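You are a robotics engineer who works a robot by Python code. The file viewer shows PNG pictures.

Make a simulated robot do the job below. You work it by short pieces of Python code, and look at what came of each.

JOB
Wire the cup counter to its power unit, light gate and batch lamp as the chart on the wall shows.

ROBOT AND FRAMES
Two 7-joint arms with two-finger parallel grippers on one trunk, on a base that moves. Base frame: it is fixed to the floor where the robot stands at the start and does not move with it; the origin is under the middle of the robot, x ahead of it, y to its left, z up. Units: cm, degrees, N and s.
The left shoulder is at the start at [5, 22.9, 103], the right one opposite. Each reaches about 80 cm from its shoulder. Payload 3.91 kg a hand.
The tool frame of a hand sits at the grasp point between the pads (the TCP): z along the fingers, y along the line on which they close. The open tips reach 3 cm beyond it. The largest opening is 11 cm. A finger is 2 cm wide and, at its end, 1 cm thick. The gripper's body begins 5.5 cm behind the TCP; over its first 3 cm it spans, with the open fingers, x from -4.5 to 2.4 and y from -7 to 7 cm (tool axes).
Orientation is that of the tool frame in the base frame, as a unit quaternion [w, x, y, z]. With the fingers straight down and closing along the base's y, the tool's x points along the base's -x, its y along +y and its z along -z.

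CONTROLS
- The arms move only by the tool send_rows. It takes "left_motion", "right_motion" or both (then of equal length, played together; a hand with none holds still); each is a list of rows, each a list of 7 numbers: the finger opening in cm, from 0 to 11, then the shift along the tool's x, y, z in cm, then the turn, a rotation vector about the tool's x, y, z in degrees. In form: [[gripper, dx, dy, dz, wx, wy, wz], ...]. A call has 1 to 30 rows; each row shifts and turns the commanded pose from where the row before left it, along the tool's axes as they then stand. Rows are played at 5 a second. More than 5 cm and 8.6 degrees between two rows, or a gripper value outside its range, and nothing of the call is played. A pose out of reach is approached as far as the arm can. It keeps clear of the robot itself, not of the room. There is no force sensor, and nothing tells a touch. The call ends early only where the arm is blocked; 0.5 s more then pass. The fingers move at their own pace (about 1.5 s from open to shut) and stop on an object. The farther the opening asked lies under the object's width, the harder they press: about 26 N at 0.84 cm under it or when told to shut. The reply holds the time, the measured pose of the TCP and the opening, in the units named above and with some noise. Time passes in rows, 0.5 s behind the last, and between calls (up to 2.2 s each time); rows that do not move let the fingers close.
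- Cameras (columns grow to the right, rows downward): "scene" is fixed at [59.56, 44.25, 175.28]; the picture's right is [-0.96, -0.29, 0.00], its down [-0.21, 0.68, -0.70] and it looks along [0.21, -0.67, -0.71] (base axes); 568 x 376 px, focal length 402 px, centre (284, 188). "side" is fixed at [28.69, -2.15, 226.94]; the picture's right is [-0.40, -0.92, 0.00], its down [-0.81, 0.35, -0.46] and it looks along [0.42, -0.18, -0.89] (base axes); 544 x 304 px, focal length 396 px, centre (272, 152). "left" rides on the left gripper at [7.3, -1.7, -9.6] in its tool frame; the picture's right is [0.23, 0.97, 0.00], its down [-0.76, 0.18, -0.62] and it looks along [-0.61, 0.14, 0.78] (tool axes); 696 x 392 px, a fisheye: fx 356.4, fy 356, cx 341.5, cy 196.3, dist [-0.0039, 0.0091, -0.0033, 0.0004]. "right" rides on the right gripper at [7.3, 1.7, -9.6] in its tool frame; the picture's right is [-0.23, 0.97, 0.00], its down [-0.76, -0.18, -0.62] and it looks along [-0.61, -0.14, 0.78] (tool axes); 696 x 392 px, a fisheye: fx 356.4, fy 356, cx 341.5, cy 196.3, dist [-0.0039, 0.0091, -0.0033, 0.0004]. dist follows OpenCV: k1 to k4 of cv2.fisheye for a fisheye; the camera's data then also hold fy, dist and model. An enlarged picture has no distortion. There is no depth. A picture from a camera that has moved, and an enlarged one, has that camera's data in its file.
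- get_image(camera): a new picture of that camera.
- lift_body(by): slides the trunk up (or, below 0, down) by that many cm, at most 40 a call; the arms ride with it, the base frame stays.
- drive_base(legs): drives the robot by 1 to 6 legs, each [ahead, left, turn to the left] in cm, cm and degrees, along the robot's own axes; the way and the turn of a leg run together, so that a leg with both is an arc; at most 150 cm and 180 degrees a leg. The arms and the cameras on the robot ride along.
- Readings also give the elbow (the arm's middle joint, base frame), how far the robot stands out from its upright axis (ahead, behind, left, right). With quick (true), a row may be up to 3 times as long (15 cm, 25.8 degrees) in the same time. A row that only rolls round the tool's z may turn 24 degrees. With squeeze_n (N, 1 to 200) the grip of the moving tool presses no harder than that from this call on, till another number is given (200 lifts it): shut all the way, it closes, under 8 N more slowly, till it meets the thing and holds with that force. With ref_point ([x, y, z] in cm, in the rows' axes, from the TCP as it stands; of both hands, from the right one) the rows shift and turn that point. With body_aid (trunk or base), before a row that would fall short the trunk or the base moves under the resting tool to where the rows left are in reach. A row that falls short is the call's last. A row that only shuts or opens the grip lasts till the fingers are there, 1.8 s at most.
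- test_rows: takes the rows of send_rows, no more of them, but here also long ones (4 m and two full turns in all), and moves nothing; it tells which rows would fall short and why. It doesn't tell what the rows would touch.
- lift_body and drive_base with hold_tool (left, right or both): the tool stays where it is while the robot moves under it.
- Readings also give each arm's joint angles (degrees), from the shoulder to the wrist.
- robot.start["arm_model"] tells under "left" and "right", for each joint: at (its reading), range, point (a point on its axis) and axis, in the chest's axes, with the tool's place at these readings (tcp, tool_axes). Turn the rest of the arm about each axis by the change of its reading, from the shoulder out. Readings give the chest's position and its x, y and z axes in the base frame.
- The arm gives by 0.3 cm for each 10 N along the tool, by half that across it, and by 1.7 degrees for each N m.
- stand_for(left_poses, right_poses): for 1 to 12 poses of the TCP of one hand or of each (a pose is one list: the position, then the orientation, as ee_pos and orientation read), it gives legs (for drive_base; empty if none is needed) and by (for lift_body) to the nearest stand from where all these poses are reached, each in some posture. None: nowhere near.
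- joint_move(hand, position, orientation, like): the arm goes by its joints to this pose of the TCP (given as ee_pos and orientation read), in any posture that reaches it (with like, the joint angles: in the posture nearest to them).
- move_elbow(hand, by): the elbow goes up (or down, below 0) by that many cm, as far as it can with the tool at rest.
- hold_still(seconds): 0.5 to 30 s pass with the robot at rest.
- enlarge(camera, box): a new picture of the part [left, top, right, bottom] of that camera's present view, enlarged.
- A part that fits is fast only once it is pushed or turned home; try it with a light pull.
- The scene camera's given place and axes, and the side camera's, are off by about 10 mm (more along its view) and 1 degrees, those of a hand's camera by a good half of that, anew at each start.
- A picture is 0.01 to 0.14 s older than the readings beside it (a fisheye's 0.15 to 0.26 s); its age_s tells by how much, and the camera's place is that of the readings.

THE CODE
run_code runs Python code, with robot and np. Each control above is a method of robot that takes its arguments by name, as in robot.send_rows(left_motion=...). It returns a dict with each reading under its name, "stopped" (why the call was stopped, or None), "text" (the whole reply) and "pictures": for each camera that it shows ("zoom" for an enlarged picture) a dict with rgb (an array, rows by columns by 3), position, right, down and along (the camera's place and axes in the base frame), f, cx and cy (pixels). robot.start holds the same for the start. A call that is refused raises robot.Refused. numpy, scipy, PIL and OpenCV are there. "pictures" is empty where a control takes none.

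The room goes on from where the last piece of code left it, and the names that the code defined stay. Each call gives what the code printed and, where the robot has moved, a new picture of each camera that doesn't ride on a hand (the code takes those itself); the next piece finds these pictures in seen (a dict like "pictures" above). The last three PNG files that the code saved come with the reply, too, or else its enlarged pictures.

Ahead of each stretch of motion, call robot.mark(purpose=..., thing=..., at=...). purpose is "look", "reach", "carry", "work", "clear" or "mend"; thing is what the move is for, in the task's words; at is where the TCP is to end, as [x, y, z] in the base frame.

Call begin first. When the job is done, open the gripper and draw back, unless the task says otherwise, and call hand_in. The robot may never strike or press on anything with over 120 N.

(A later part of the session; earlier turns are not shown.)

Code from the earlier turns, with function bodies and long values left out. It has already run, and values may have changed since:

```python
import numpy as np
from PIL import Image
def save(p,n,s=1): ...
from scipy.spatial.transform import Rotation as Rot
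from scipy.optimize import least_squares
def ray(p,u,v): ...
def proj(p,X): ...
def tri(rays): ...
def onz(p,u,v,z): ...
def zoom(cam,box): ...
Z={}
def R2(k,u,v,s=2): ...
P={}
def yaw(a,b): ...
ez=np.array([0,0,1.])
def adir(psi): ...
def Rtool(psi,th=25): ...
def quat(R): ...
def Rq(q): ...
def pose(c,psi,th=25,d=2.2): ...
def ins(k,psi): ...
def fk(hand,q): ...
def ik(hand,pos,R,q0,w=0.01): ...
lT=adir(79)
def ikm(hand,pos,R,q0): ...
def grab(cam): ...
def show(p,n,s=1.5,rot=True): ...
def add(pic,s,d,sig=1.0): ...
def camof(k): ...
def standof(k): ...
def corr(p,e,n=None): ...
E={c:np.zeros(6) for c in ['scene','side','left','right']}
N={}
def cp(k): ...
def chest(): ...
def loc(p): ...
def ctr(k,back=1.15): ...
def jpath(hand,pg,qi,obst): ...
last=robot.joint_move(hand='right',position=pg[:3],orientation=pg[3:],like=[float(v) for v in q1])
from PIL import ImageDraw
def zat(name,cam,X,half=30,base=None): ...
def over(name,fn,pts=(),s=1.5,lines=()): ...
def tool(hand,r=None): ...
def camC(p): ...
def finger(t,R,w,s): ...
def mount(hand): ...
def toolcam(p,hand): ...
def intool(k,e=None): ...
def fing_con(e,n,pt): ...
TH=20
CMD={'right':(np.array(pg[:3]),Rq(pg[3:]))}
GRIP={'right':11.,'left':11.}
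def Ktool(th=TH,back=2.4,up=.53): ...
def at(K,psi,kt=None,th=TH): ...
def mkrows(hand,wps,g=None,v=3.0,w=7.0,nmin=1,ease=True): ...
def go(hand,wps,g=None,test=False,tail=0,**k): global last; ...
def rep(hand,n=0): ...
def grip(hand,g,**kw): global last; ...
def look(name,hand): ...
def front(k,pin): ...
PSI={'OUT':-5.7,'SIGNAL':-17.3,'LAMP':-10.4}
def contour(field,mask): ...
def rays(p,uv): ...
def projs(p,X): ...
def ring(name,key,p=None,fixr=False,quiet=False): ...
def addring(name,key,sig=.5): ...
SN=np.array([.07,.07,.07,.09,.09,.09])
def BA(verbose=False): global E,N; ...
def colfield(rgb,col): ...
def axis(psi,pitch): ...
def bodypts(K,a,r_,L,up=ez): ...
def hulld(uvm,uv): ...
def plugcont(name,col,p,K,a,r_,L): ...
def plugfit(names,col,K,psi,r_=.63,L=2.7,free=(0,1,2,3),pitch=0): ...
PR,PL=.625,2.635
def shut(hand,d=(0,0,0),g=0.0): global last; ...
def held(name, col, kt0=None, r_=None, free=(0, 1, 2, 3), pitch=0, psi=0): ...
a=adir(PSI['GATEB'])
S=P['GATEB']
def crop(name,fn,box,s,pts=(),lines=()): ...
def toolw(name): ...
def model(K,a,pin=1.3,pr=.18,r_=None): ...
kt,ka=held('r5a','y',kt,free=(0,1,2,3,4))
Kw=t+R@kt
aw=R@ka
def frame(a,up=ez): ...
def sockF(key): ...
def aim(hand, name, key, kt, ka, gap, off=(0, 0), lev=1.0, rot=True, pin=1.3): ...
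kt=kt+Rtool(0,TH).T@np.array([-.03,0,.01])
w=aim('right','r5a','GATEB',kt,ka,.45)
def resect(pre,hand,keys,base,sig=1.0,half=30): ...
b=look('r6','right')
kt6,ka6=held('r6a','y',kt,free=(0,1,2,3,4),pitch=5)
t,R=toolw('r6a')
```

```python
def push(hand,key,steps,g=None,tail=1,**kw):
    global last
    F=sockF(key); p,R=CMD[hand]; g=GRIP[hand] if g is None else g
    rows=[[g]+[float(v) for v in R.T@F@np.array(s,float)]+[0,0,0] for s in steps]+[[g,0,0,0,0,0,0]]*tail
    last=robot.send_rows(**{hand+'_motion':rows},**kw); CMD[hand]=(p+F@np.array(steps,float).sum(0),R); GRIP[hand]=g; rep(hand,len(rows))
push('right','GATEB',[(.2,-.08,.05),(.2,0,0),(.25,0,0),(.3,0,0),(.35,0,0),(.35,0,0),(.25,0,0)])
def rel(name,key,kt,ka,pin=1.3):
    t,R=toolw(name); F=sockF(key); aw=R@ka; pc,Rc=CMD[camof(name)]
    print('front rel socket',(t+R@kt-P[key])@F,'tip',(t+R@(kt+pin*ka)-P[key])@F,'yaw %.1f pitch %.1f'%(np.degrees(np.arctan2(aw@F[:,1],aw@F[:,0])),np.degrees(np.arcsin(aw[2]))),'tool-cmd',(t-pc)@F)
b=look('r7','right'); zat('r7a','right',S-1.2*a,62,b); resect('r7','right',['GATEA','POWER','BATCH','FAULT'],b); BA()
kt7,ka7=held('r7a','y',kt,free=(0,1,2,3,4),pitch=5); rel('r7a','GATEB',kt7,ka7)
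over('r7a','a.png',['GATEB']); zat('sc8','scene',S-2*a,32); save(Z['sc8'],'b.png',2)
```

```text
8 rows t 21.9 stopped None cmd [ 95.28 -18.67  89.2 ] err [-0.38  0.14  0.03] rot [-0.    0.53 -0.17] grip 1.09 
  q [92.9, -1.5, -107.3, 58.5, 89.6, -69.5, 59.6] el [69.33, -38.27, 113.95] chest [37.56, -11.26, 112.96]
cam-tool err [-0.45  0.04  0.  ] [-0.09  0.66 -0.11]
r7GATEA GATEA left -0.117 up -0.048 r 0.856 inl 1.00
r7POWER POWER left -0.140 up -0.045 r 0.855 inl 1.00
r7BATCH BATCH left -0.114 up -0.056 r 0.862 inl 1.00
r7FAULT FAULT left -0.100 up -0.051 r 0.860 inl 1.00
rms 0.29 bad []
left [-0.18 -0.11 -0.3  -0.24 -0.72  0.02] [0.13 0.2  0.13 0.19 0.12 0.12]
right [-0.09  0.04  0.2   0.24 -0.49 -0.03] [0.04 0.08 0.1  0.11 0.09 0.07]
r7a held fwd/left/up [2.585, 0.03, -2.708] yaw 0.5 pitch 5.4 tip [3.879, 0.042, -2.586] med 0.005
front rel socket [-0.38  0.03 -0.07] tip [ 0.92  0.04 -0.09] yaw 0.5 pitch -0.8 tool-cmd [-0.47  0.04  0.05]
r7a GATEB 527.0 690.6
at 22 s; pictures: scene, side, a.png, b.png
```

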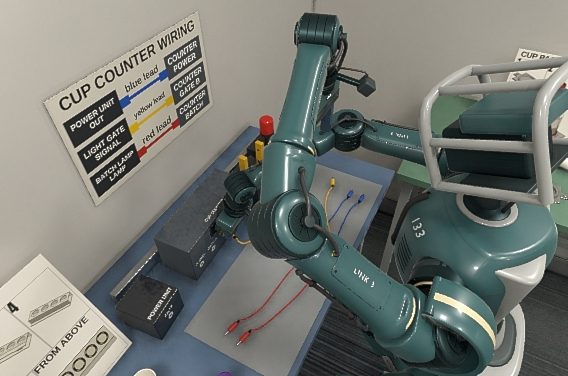

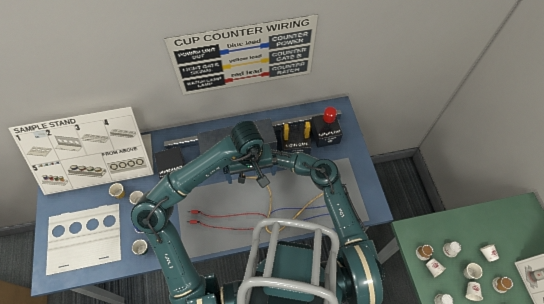

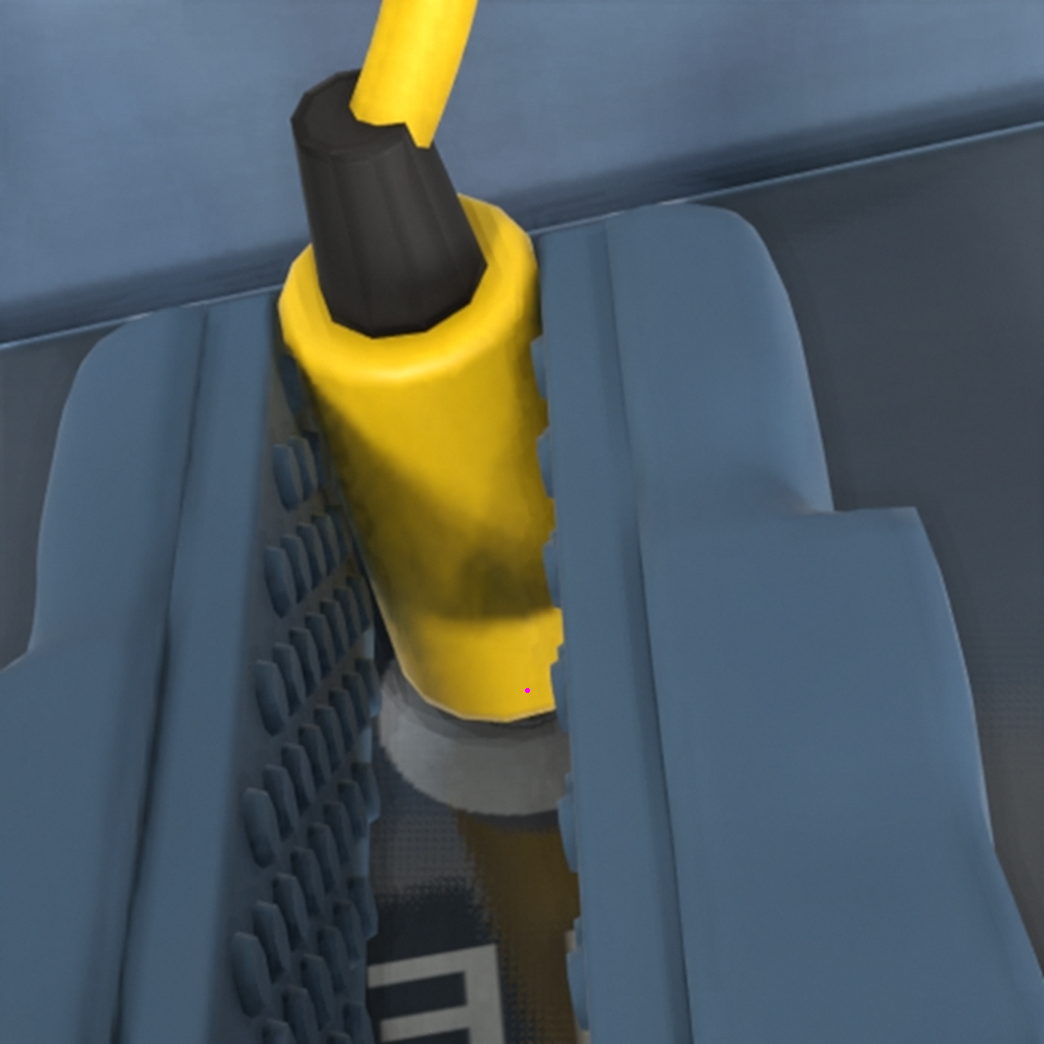

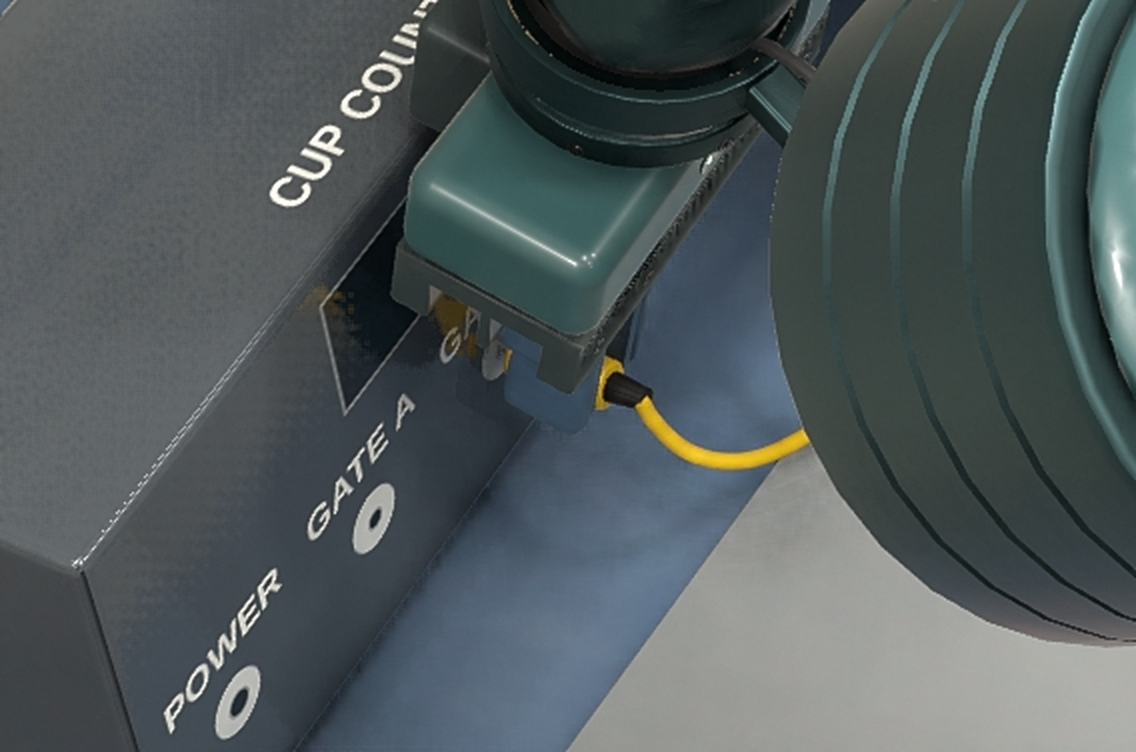

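```python
push('right','GATEB',[(.15,0,0),(.15,0,0)],tail=1)
def quick(name,hand,key,keys,col,kt,pitch=0,pin=1.3,r_=None,half=62,ba=False):
    b=look(name,hand); zat(name+'a',hand,P[key]-1.2*adir(PSI[key]),half,b); uvs=[]
    for k in keys:
        zat(name+k,hand,P[k],32,b); X,uv,rr=ring(name+k,k,quiet=True); uvs.append((name+k,k,uv))
    def f(n): return np.concatenate([(proj(corr(Z[nm],E[hand],n),P[k])-uv)/.7 for nm,k,uv in uvs]+[n/SN])
    N[standof(name)]=least_squares(f,np.zeros(6)).x
    k2,a2=held(name+'a',col,kt,r_=r_,free=(0,1,2,3,4),pitch=pitch); rel(name+'a',key,k2,a2,pin); return k2,a2
kt8,ka8=quick('r8','right','GATEB',['GATEA','POWER','BATCH','FAULT'],'y',kt,5)
over('r8a','a.png',['GATEB']); zat('sc9','scene',S-2*a,32); save(Z['sc9'],'b.png',2); ring('sc9','GATEA'); ring('sc7','GATEA')
```

```text
3 rows t 22.8 stopped None cmd [ 95.58 -18.72  89.2 ] err [-0.41  0.07 -0.05] rot [-0.12  0.65 -0.27] grip 1.09 
  q [92.7, -1.8, -107.1, 57.4, 89.7, -69.5, 58.7] el [69.1, -37.78, 113.92] chest [37.6, -11.26, 112.95]
cam-tool err [-0.34  0.04  0.01] [-0.14  0.67 -0.28]
r8a held fwd/left/up [2.593, 0.029, -2.712] yaw 0.6 pitch 5.5 tip [3.887, 0.042, -2.588] med 0.005
front rel socket [-0.17  0.02 -0.07] tip [ 1.13  0.03 -0.09] yaw 0.5 pitch -0.7 tool-cmd [-0.56  0.04  0.05]
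r8a GATEB 563.2 718.5
sc9 GATEA left -0.002 up -0.012 r 0.864 inl 1.00
sc7 GATEA left 0.003 up -0.007 r 0.860 inl 1.00
at 23 s; pictures: scene, side, a.png, b.png
```

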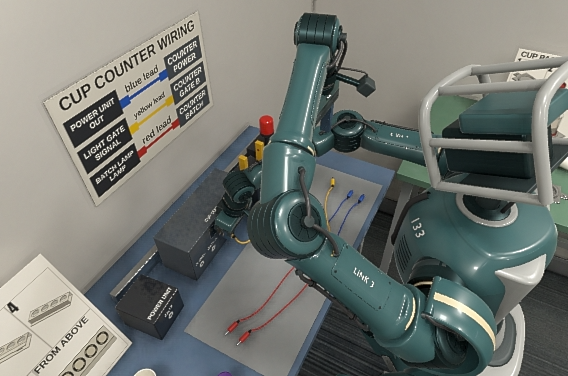

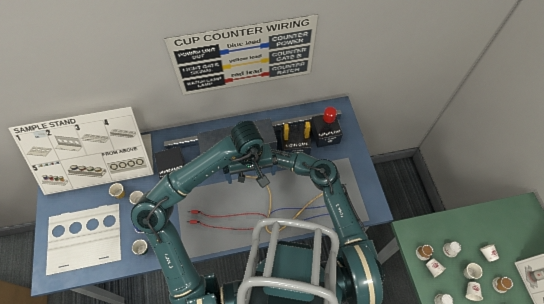

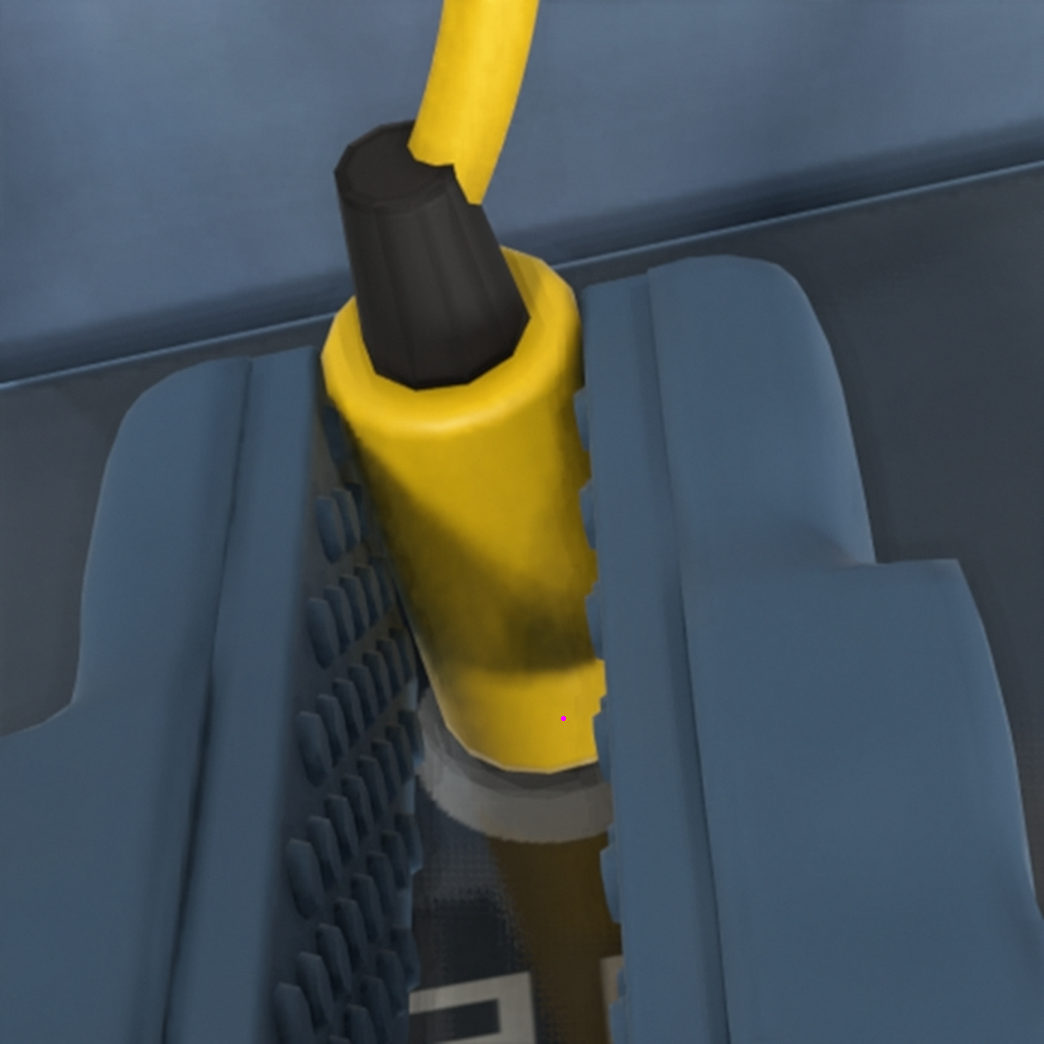

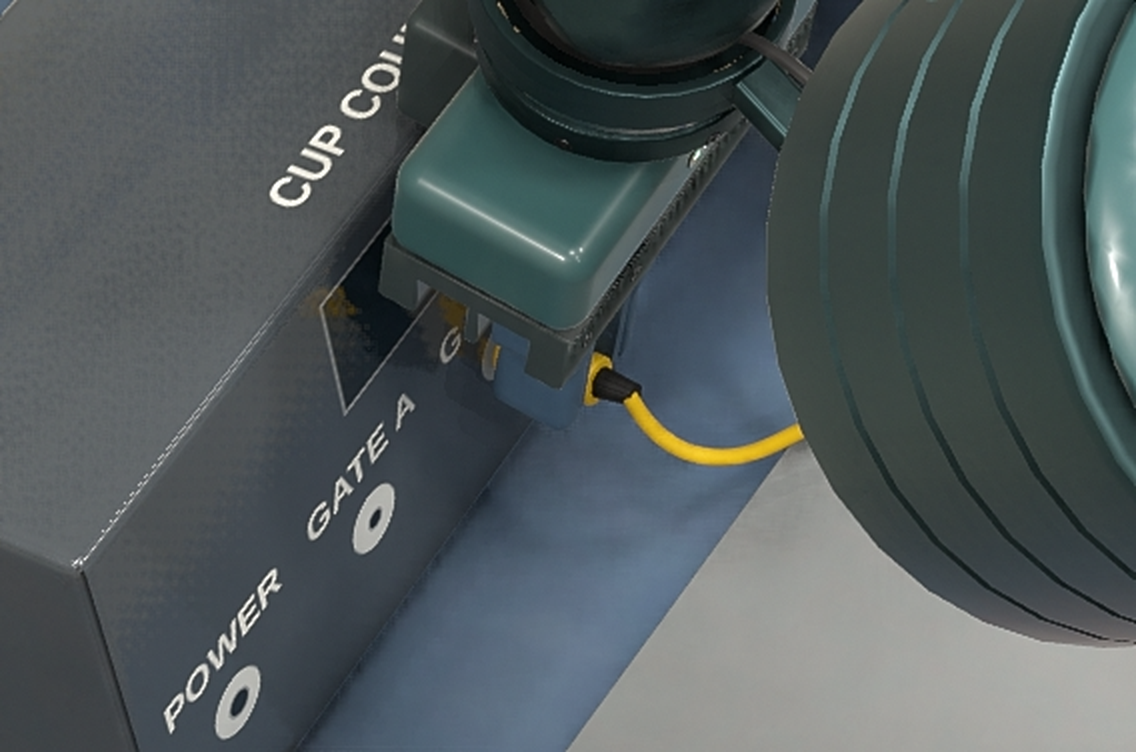

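```python
push('right','GATEB',[(.2,0,0),(.2,0,0),(.05,0,0)],tail=1)
kt9,ka9=quick('r9','right','GATEB',['GATEA','POWER','BATCH','FAULT'],'y',kt,5)
over('r9a','a.png',['GATEB']); zat('sc10','scene',S-2*a,32); save(Z['sc10'],'b.png',2); ring('sc10','GATEA')
```

```text
4 rows t 23.6 stopped None cmd [ 96.02 -18.79  89.2 ] err [-0.66  0.21  0.  ] rot [ 0.05  1.21 -0.17] grip 1.09 
  q [92.3, -2.3, -106.8, 55.9, 90.1, -70.0, 57.6] el [69.04, -37.24, 113.94] chest [37.53, -11.25, 112.96]
cam-tool err [-0.58  0.18 -0.01] [-0.15  1.05 -0.3 ]
r9a held fwd/left/up [2.585, 0.027, -2.7] yaw 0.5 pitch 5.8 tip [3.878, 0.038, -2.568] med 0.005
front rel socket [ 0.17  0.02 -0.08] tip [ 1.47  0.03 -0.1 ] yaw 0.5 pitch -0.7 tool-cmd [-0.65  0.04  0.05]
r9a GATEB 576.3 686.7
sc10 GATEA left -0.002 up -0.009 r 0.864 inl 1.00
at 24 s; pictures: scene, side, a.png, b.png
```

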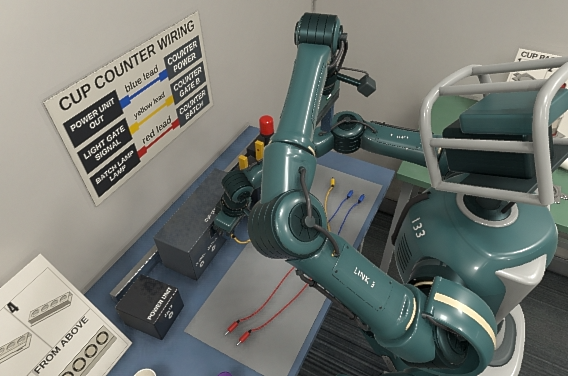

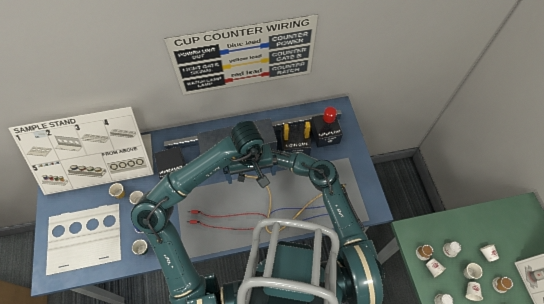

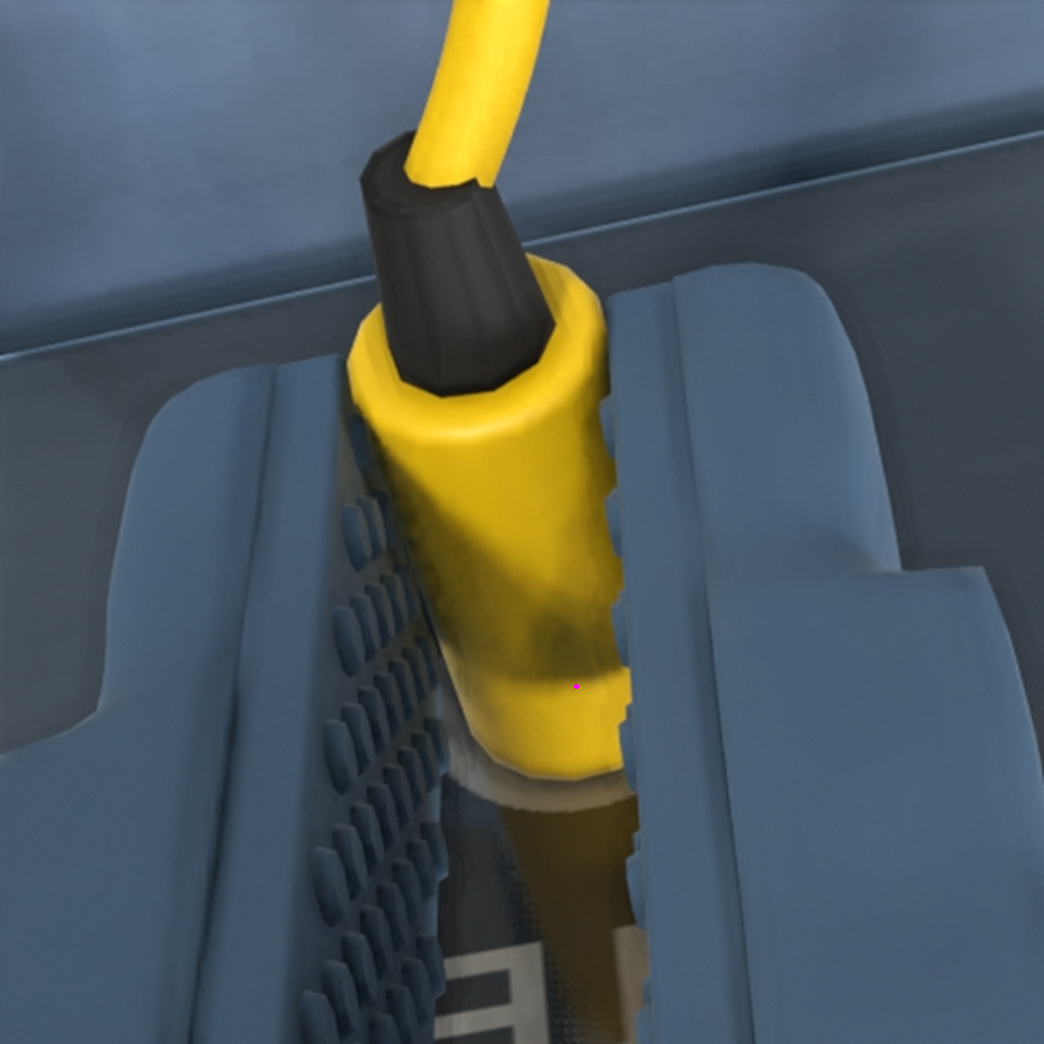

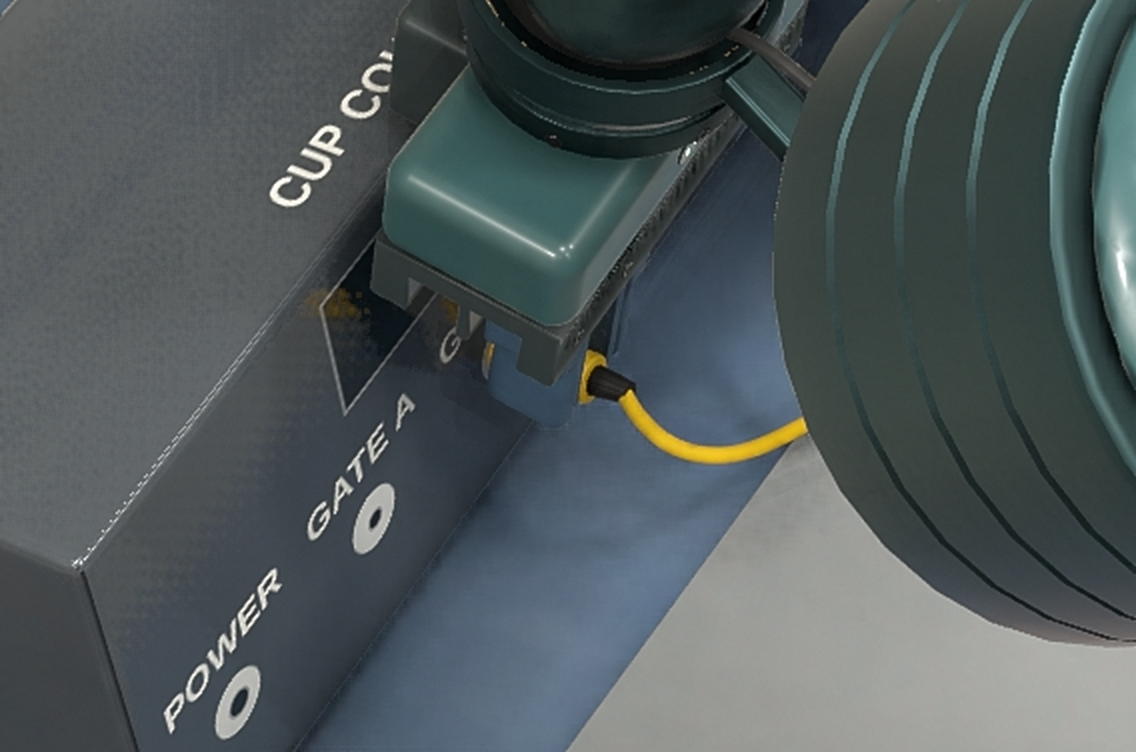

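```python
robot.mark(purpose='work',thing='yellow plug in GATE B, light pull to check',at=[float(v) for v in CMD['right'][0]-.87*a])
push('right','GATEB',[(-.45,0,0),(-.3,0,0),(-.12,0,0)],tail=1)
kt9,ka9=quick('r10','right','GATEB',['GATEA','POWER','BATCH','FAULT'],'y',kt,5)
over('r10a','a.png',['GATEB'],1)
zat('sc11','scene',P['y2_back'],32); over('sc11','b.png',['y2_tip','y2_back','b1_tip','b2_tip'],2)
```

```text
4 rows t 24.5 stopped None cmd [ 95.16 -18.65  89.2 ] err [0.1  0.02 0.1 ] rot [-0.28 -0.15 -0.12] grip 1.09 
  q [92.8, -1.3, -107.1, 58.6, 88.7, -69.0, 59.7] el [68.7, -38.03, 113.85] chest [37.74, -11.32, 112.99]
cam-tool err [ 0.23  0.1  -0.08] [-0.27 -0.12 -0.23]
r10a held fwd/left/up [2.581, 0.028, -2.691] yaw 0.5 pitch 6.0 tip [3.874, 0.039, -2.555] med 0.006
front rel socket [ 0.17  0.02 -0.08] tip [ 1.47  0.03 -0.07] yaw 0.4 pitch 0.6 tool-cmd [ 0.17  0.03 -0.01]
r10a GATEB 389.9 453.6
sc11 y2_tip 566.6 281.8
sc11 y2_back 563.5 379.1
sc11 b1_tip 802.3 432.6
sc11 b2_tip 933.2 483.5
at 25 s; pictures: scene, side, a.png, b.png
```

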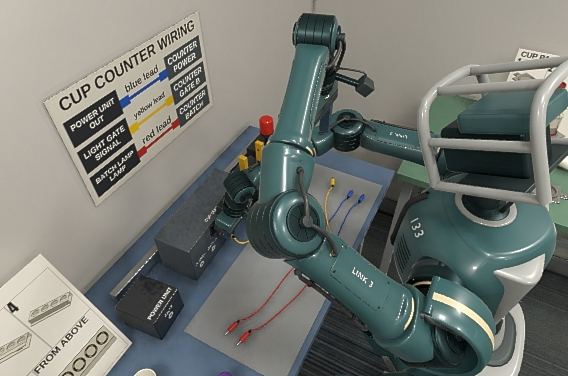

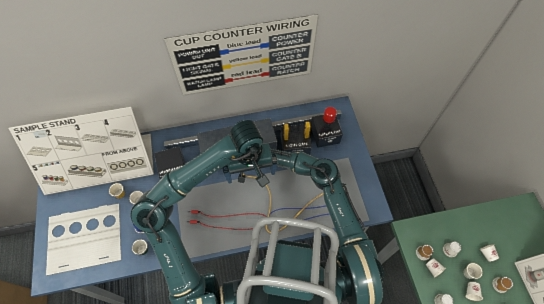

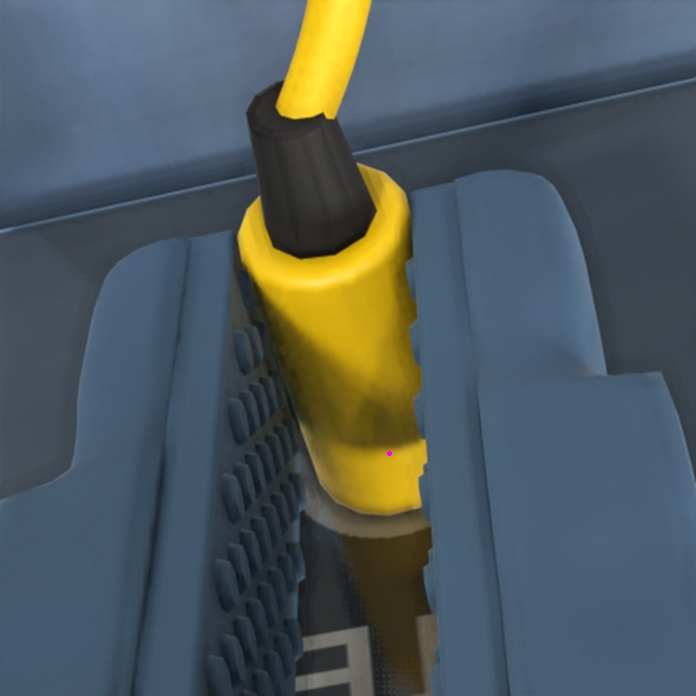

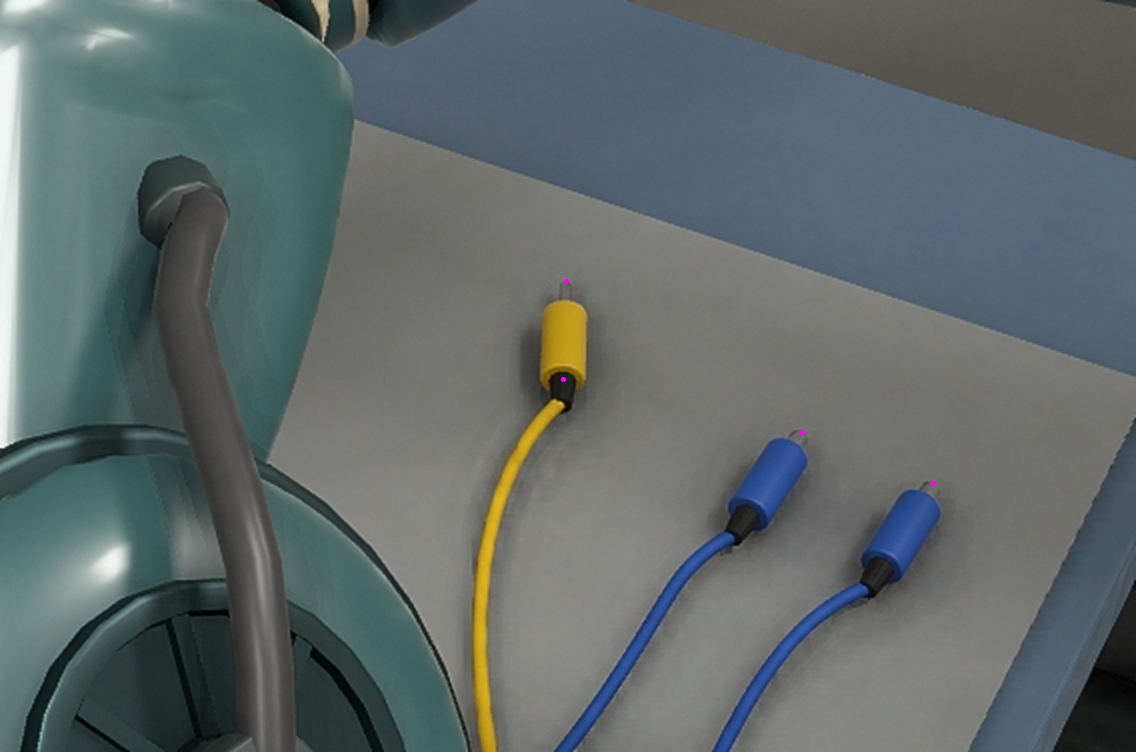

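```python
def release(hand,key,thing,g=3.2):
    global last
    p,R=CMD[hand]; robot.mark(purpose='clear',thing=thing,at=[float(v) for v in p-3*R[:,2]])
    rows=[[g,0,0,0,0,0,0]]*2+[[g,0,0,-1.0,0,0,0],[g,0,0,-2.0,0,0,0]]
    last=robot.send_rows(**{hand+'_motion':rows}); CMD[hand]=(p-3*R[:,2],R); GRIP[hand]=g; rep(hand,len(rows))
K2,psi2=front('y2',1.3); x=plugfit(['r1a','r0c','sc11','sd4'],'y',K2,psi2,PR,PL,free=(0,1,2,3)); K2=x[:3].copy(); psi2=x[3]; K2[2]=83.03
release('right','GATEB','yellow plug in GATE B')
b=look('r11','right'); zat('r11a','right',S-1.5*a,62,b); over('r11a','a.png',['GATEB'],1)
wps=[at(S-5*a+5.5*ez-2*lT,-15),at([83,-36,91],-45),at(K2+3.0*ez-0.6*adir(psi2),psi2)]
go('right',wps,test=True)
robot.mark(purpose='reach',thing='yellow lead, second plug',at=[float(v) for v in at(K2,psi2)[0]])
go('right',wps,tail=1)
def locate(name,hand,col,K,psi,r_=None):
    b=look(name,hand); zat(name+'a',hand,K-1.2*adir(psi),58,b)
    x=plugfit([name+'a'],col,K,psi,r_ or PR,PL,free=(0,1,2,3)); x1=plugfit([name+'a'],col,K,psi,r_ or PR,PL,free=(0,1,3)); return x,x1
x,x1=locate('r12','right','y',K2,psi2); over('r12a','b.png',[],1,lines=model(x[:3],adir(x[3]))); over('r12','c.png',[])
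```

```text
['r1a', 'r0c', 'sc11', 'sd4'] [73.098, -52.159, 82.972, -79.052, 0.0, 0.625, 2.635] med 0.007
4 rows t 26.3 stopped None cmd [ 94.42 -18.53  92.1 ] err [ 0.11 -0.07 -0.  ] rot [-0.22 -0.14  0.33] grip 3.17 
  q [95.8, 0.5, -105.3, 62.5, 89.3, -71.8, 61.7] el [68.68, -39.07, 115.78] chest [37.78, -11.36, 113.07]
cam-tool err [-0.   -0.08  0.02] [-0.22 -0.11  0.17]
r11a GATEB 367.8 492.7
15 every row is in reach
16 rows t 29.6 stopped None cmd [ 72.51 -49.13  88.66] err [-0.08 -0.07 -0.03] rot [ 0.24 -0.03  0.19] grip 3.17 
  q [107.7, 55.9, -124.1, 118.5, 73.8, -81.5, 132.0] el [51.17, -62.26, 117.3] chest [37.75, -11.22, 112.9]
cam-tool err [-0.04 -0.25 -0.02] [ 0.1  -0.14  0.09]
['r12a'] [72.977, -52.7, 82.779, -80.204, 0.0, 0.625, 2.635] med 0.004
['r12a'] [72.945, -52.425, 83.03, -80.386, 0.0, 0.625, 2.635] med 0.013
at 30 s; pictures: scene, side, a.png, b.png, c.png
```

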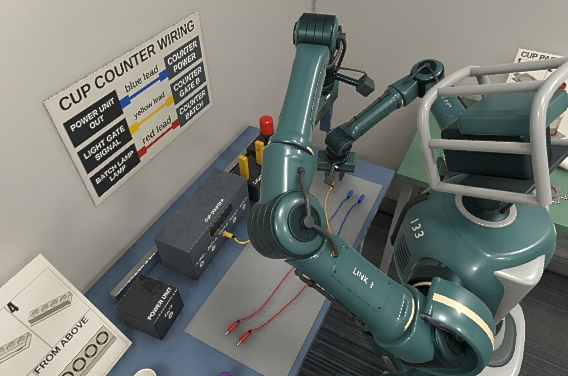

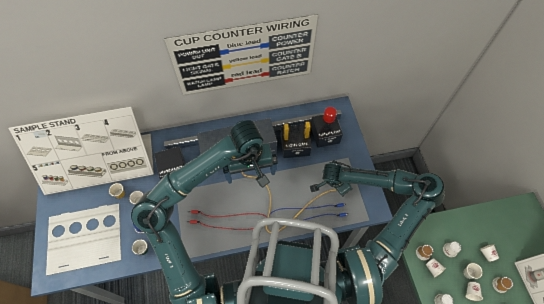

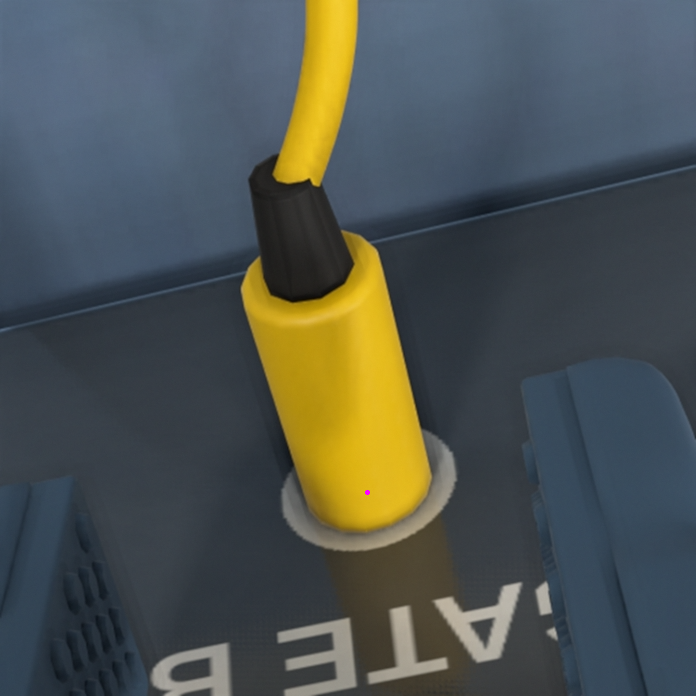

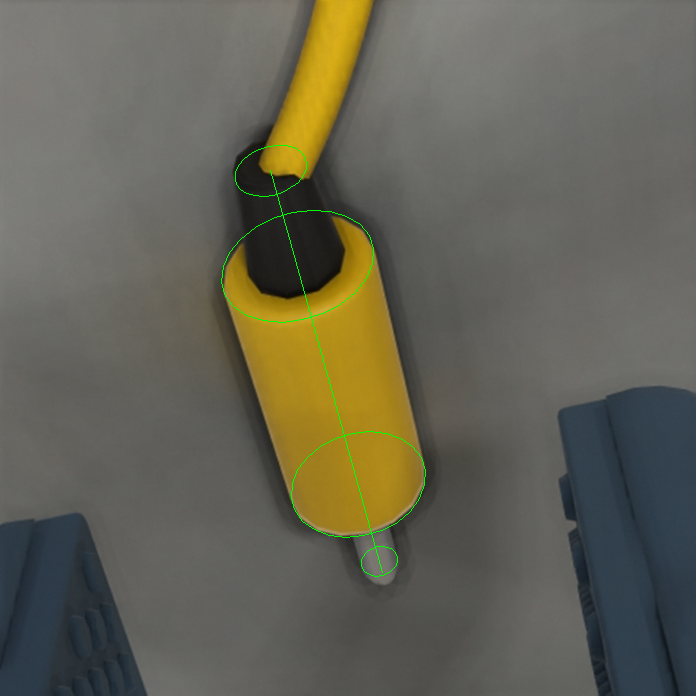

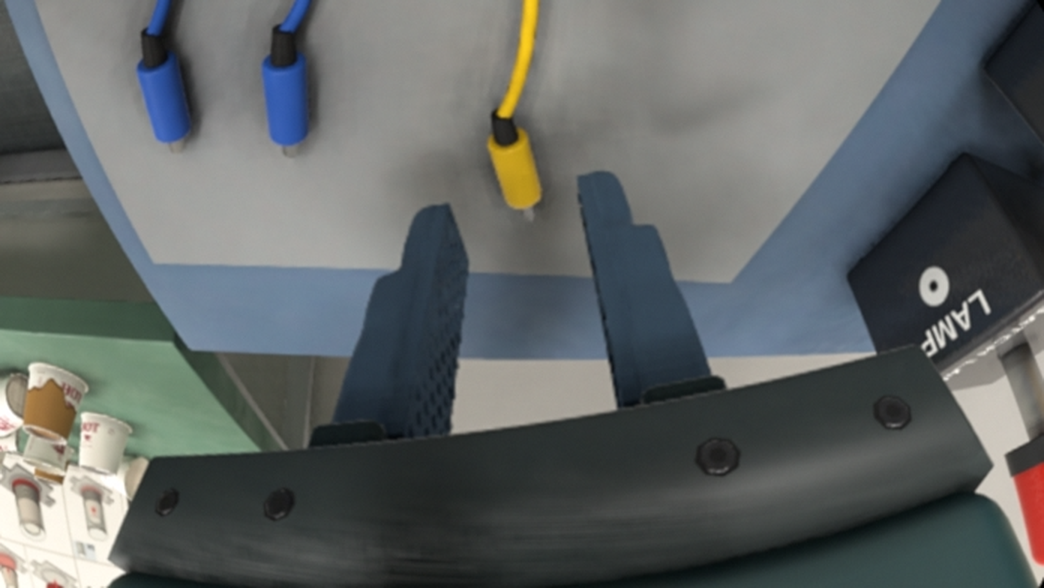

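```python
def grasp(hand,K,psi,dz=0):
    global last
    rows,end=mkrows(hand,[at(np.array(K)+dz*ez,psi)],v=1.5); rows+=[[GRIP[hand],0,0,0,0,0,0]]+[[0.,0,0,0,0,0,0]]*2
    last=robot.send_rows(**{hand+'_motion':rows}); CMD[hand]=end; GRIP[hand]=0.; rep(hand,len(rows))
K2=np.array([73.04,-52.2,82.97]); psi2=-80.0
grasp('right',K2,psi2)
def inhand(name,hand,col,r_=None,pitch=0):
    b=look(name,hand); t,R=toolcam(b,hand); zat(name+'a',hand,t+R@(Ktool()+np.array([.8,0,-.3])),60,b)
    k,a_=held(name+'a',col,r_=r_,free=(0,1,2,3,4),pitch=pitch); return k,a_
kt,ka=inhand('r13','right','y'); over('r13a','a.png',[],1)
```

```text
7 rows t 31.7 stopped None cmd [ 72.61 -49.75  85.6 ] err [ 0.02 -0.05 -0.09] rot [ 0.24 -0.01  0.24] grip 1.09 
  q [103.3, 55.1, -125.0, 116.0, 70.5, -78.4, 133.5] el [52.1, -62.75, 116.11] chest [37.74, -11.23, 112.9]
cam-tool err [-0.04 -0.17 -0.  ] [ 0.19 -0.1   0.11]
r13a held fwd/left/up [2.315, 0.018, -2.675] yaw -0.5 pitch -0.4 tip [3.615, 0.008, -2.684] med 0.006
at 32 s; pictures: scene, side, a.png
```

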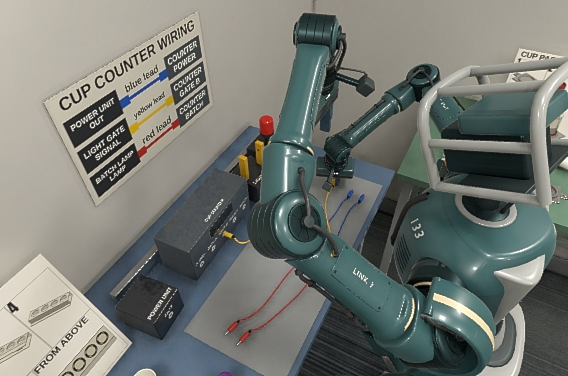

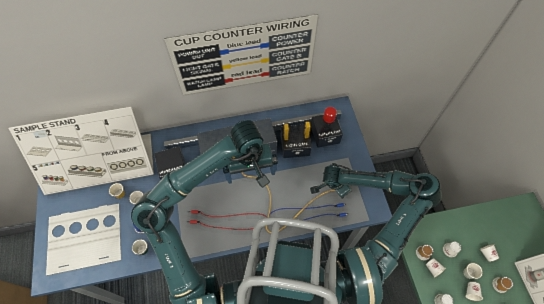

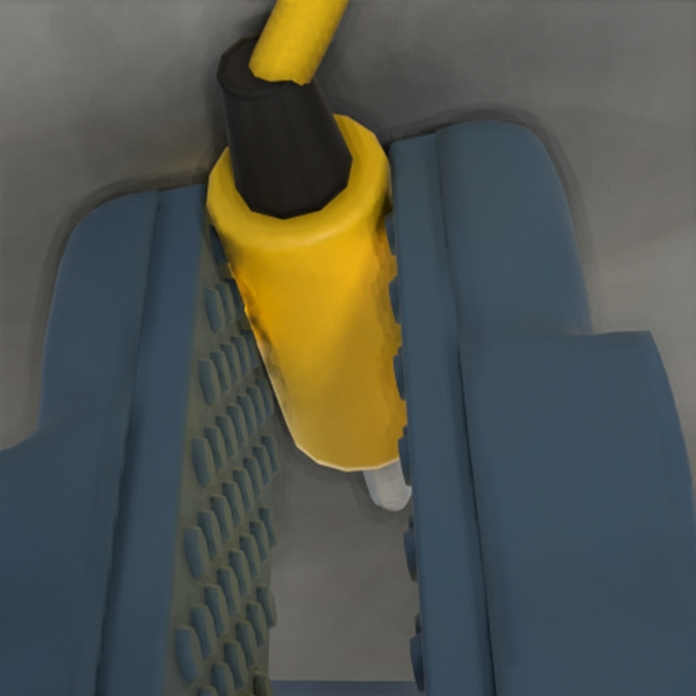

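```python
key='SIGNAL'; a=adir(PSI[key]); S=P[key]
wps=[at(K2+np.array([1,1,3.2]),psi2+4,kt),at([82,-45.5,87.3],-42,kt),at(S-4.6*a+.2*ez,PSI[key]-4,kt,18.5),at(S-2.5*a,PSI[key],kt,18)]
go('right',wps,test=True)
robot.mark(purpose='carry',thing='yellow lead, second plug to light gate SIGNAL',at=[float(v) for v in wps[-1][0]])
go('right',wps,tail=1)
b=look('r14','right'); over('r14','a.png',['SIGNAL','LAMP','BATCH','FAULT'])
zat('r14a','right',S-2*a,62,b); resect('r14','right',['LAMP','BATCH','FAULT'],b); addring('r14a','SIGNAL',1.2); BA()
kt,ka=held('r14a','y',kt,free=(0,1,2,3,4),pitch=3); rel('r14a',key,kt,ka); ring('r14a',key,fixr=True)
t,R=toolw('r14a'); over('r14a','b.png',[key],lines=model(t+R@kt,R@ka))
```

```text
12 every row is in reach
13 rows t 34.7 stopped None cmd [ 87.2  -39.28  89.11] err [ 0.12 -0.16 -0.1 ] rot [ 0.13 -0.19 -0.08] grip 1.09 
  q [101.0, 36.2, -116.0, 95.7, 79.1, -62.5, 69.8] el [60.25, -56.23, 117.15] chest [37.73, -11.26, 113.09]
cam-tool err [ 0.1  -0.03 -0.06] [ 0.08 -0.28 -0.  ]
r14 SIGNAL 545.3 297.6
r14 LAMP 263.7 394.8
r14 BATCH 859.6 249.7
r14 FAULT 977.8 214.8
r14LAMP LAMP left 0.055 up -0.039 r 0.872 inl 1.00
r14BATCH BATCH left 0.112 up -0.063 r 0.857 inl 1.00
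r14FAULT FAULT left 0.110 up -0.071 r 0.857 inl 1.00
r14a SIGNAL left 0.087 up -0.055 r 0.850 inl 0.44
rms 0.29 bad []
left [-0.17 -0.11 -0.3  -0.24 -0.71  0.03] [0.13 0.2  0.13 0.19 0.12 0.11]
right [-0.1   0.05  0.2   0.26 -0.48 -0.02] [0.04 0.08 0.1  0.11 0.08 0.06]
r14a held fwd/left/up [2.464, -0.002, -2.739] yaw -0.3 pitch 1.5 tip [3.764, -0.01, -2.705] med 0.005
front rel socket [-2.2  -0.1  -0.08] tip [-0.9  -0.11 -0.09] yaw -0.4 pitch -0.2 tool-cmd [ 0.13 -0.06 -0.03]
r14a SIGNAL left 0.005 up 0.003 r 0.834 inl 0.44
r14a SIGNAL 590.4 719.1
at 35 s; pictures: scene, side, a.png, b.png
```

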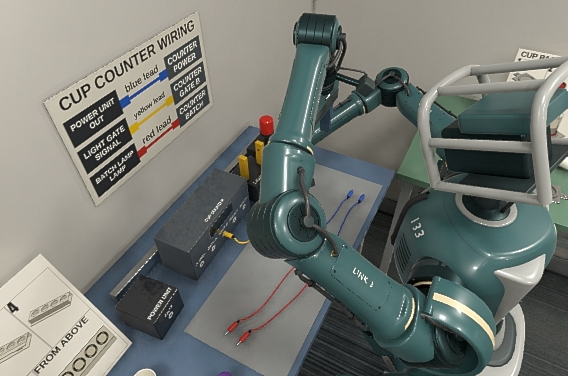

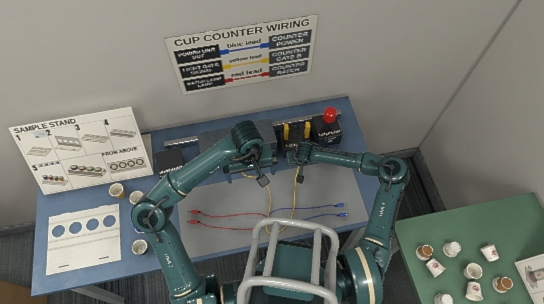

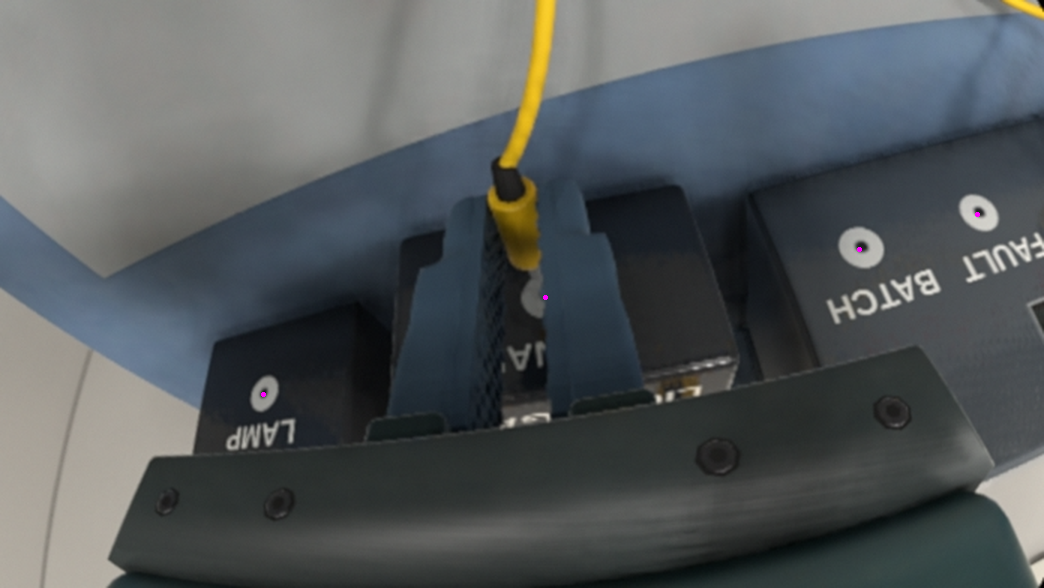

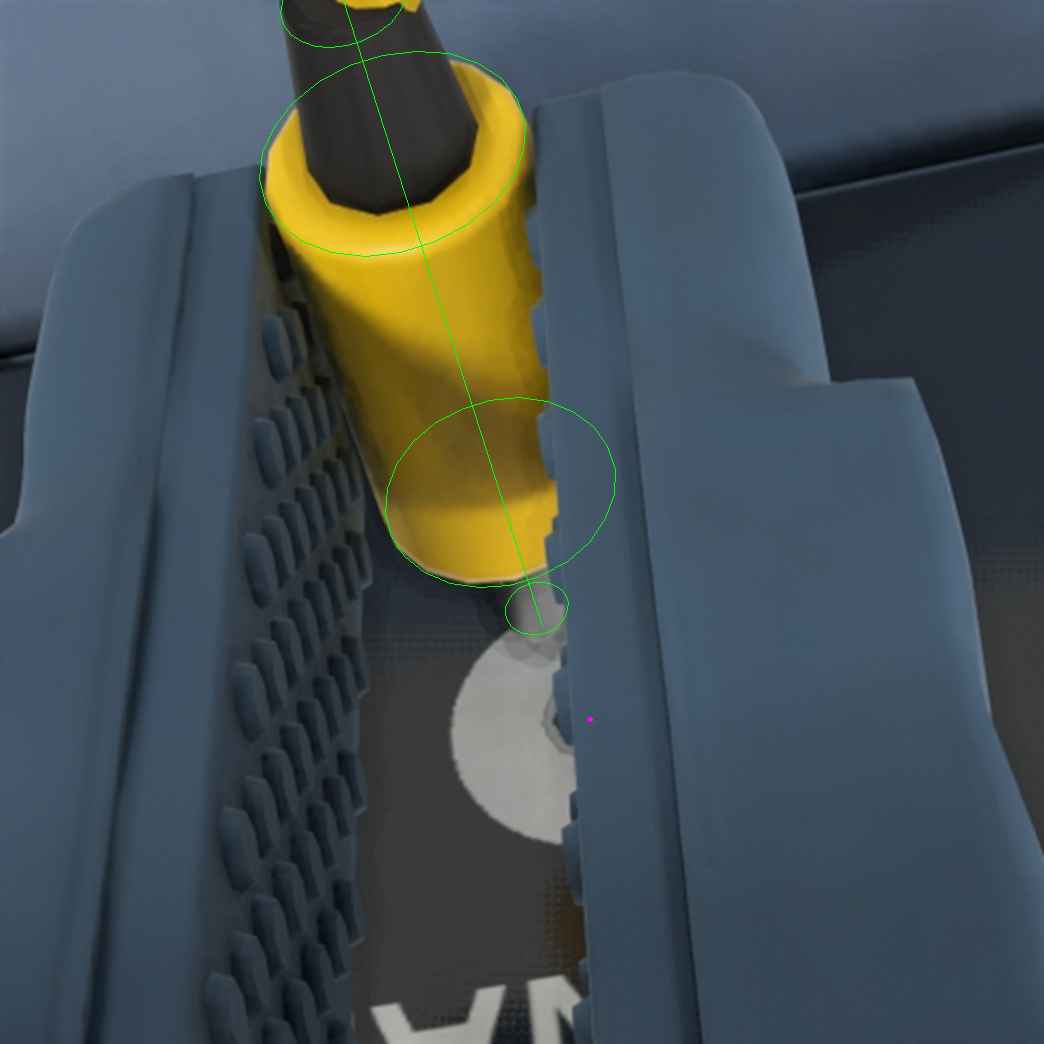

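```python
robot.mark(purpose='work',thing='yellow plug into light gate SIGNAL',at=[float(v) for v in CMD['right'][0]+2.4*a])
push('right',key,[(.3,.13,.01),(.3,0,0),(.3,0,0),(.3,0,0),(.35,0,0),(.35,0,0)])
k2,a2=quick('r15','right',key,['LAMP','BATCH','FAULT'],'y',kt,1.5)
over('r15a','a.png',[key],1); over('r15','b.png',[k for k in P if k[:2]=='lg'])
```

```text
7 rows t 36.2 stopped None cmd [ 89.05 -39.73  89.12] err [-0.02 -0.01 -0.05] rot [ 0.16  0.06 -0.1 ] grip 1.09 
  q [99.9, 34.5, -115.0, 90.8, 80.9, -62.5, 66.3] el [61.07, -55.46, 116.67] chest [37.71, -11.25, 113.09]
cam-tool err [-0.03 -0.15 -0.11] [0.13 0.04 0.03]
r15a held fwd/left/up [2.42, -0.001, -2.72] yaw -0.5 pitch 0.9 tip [3.72, -0.012, -2.699] med 0.005
front rel socket [-0.83  0.04 -0.05] tip [ 0.47  0.03 -0.08] yaw -0.6 pitch -1.2 tool-cmd [-0.33 -0.05 -0.01]
r15a SIGNAL 370.2 465.2
r15 lg_tl 738.7 340.2
r15 lg_tr 369.1 399.9
r15 lg_bl 675.8 159.6
r15 lg_br 383.1 217.6
at 36 s; pictures: scene, side, a.png, b.png
```

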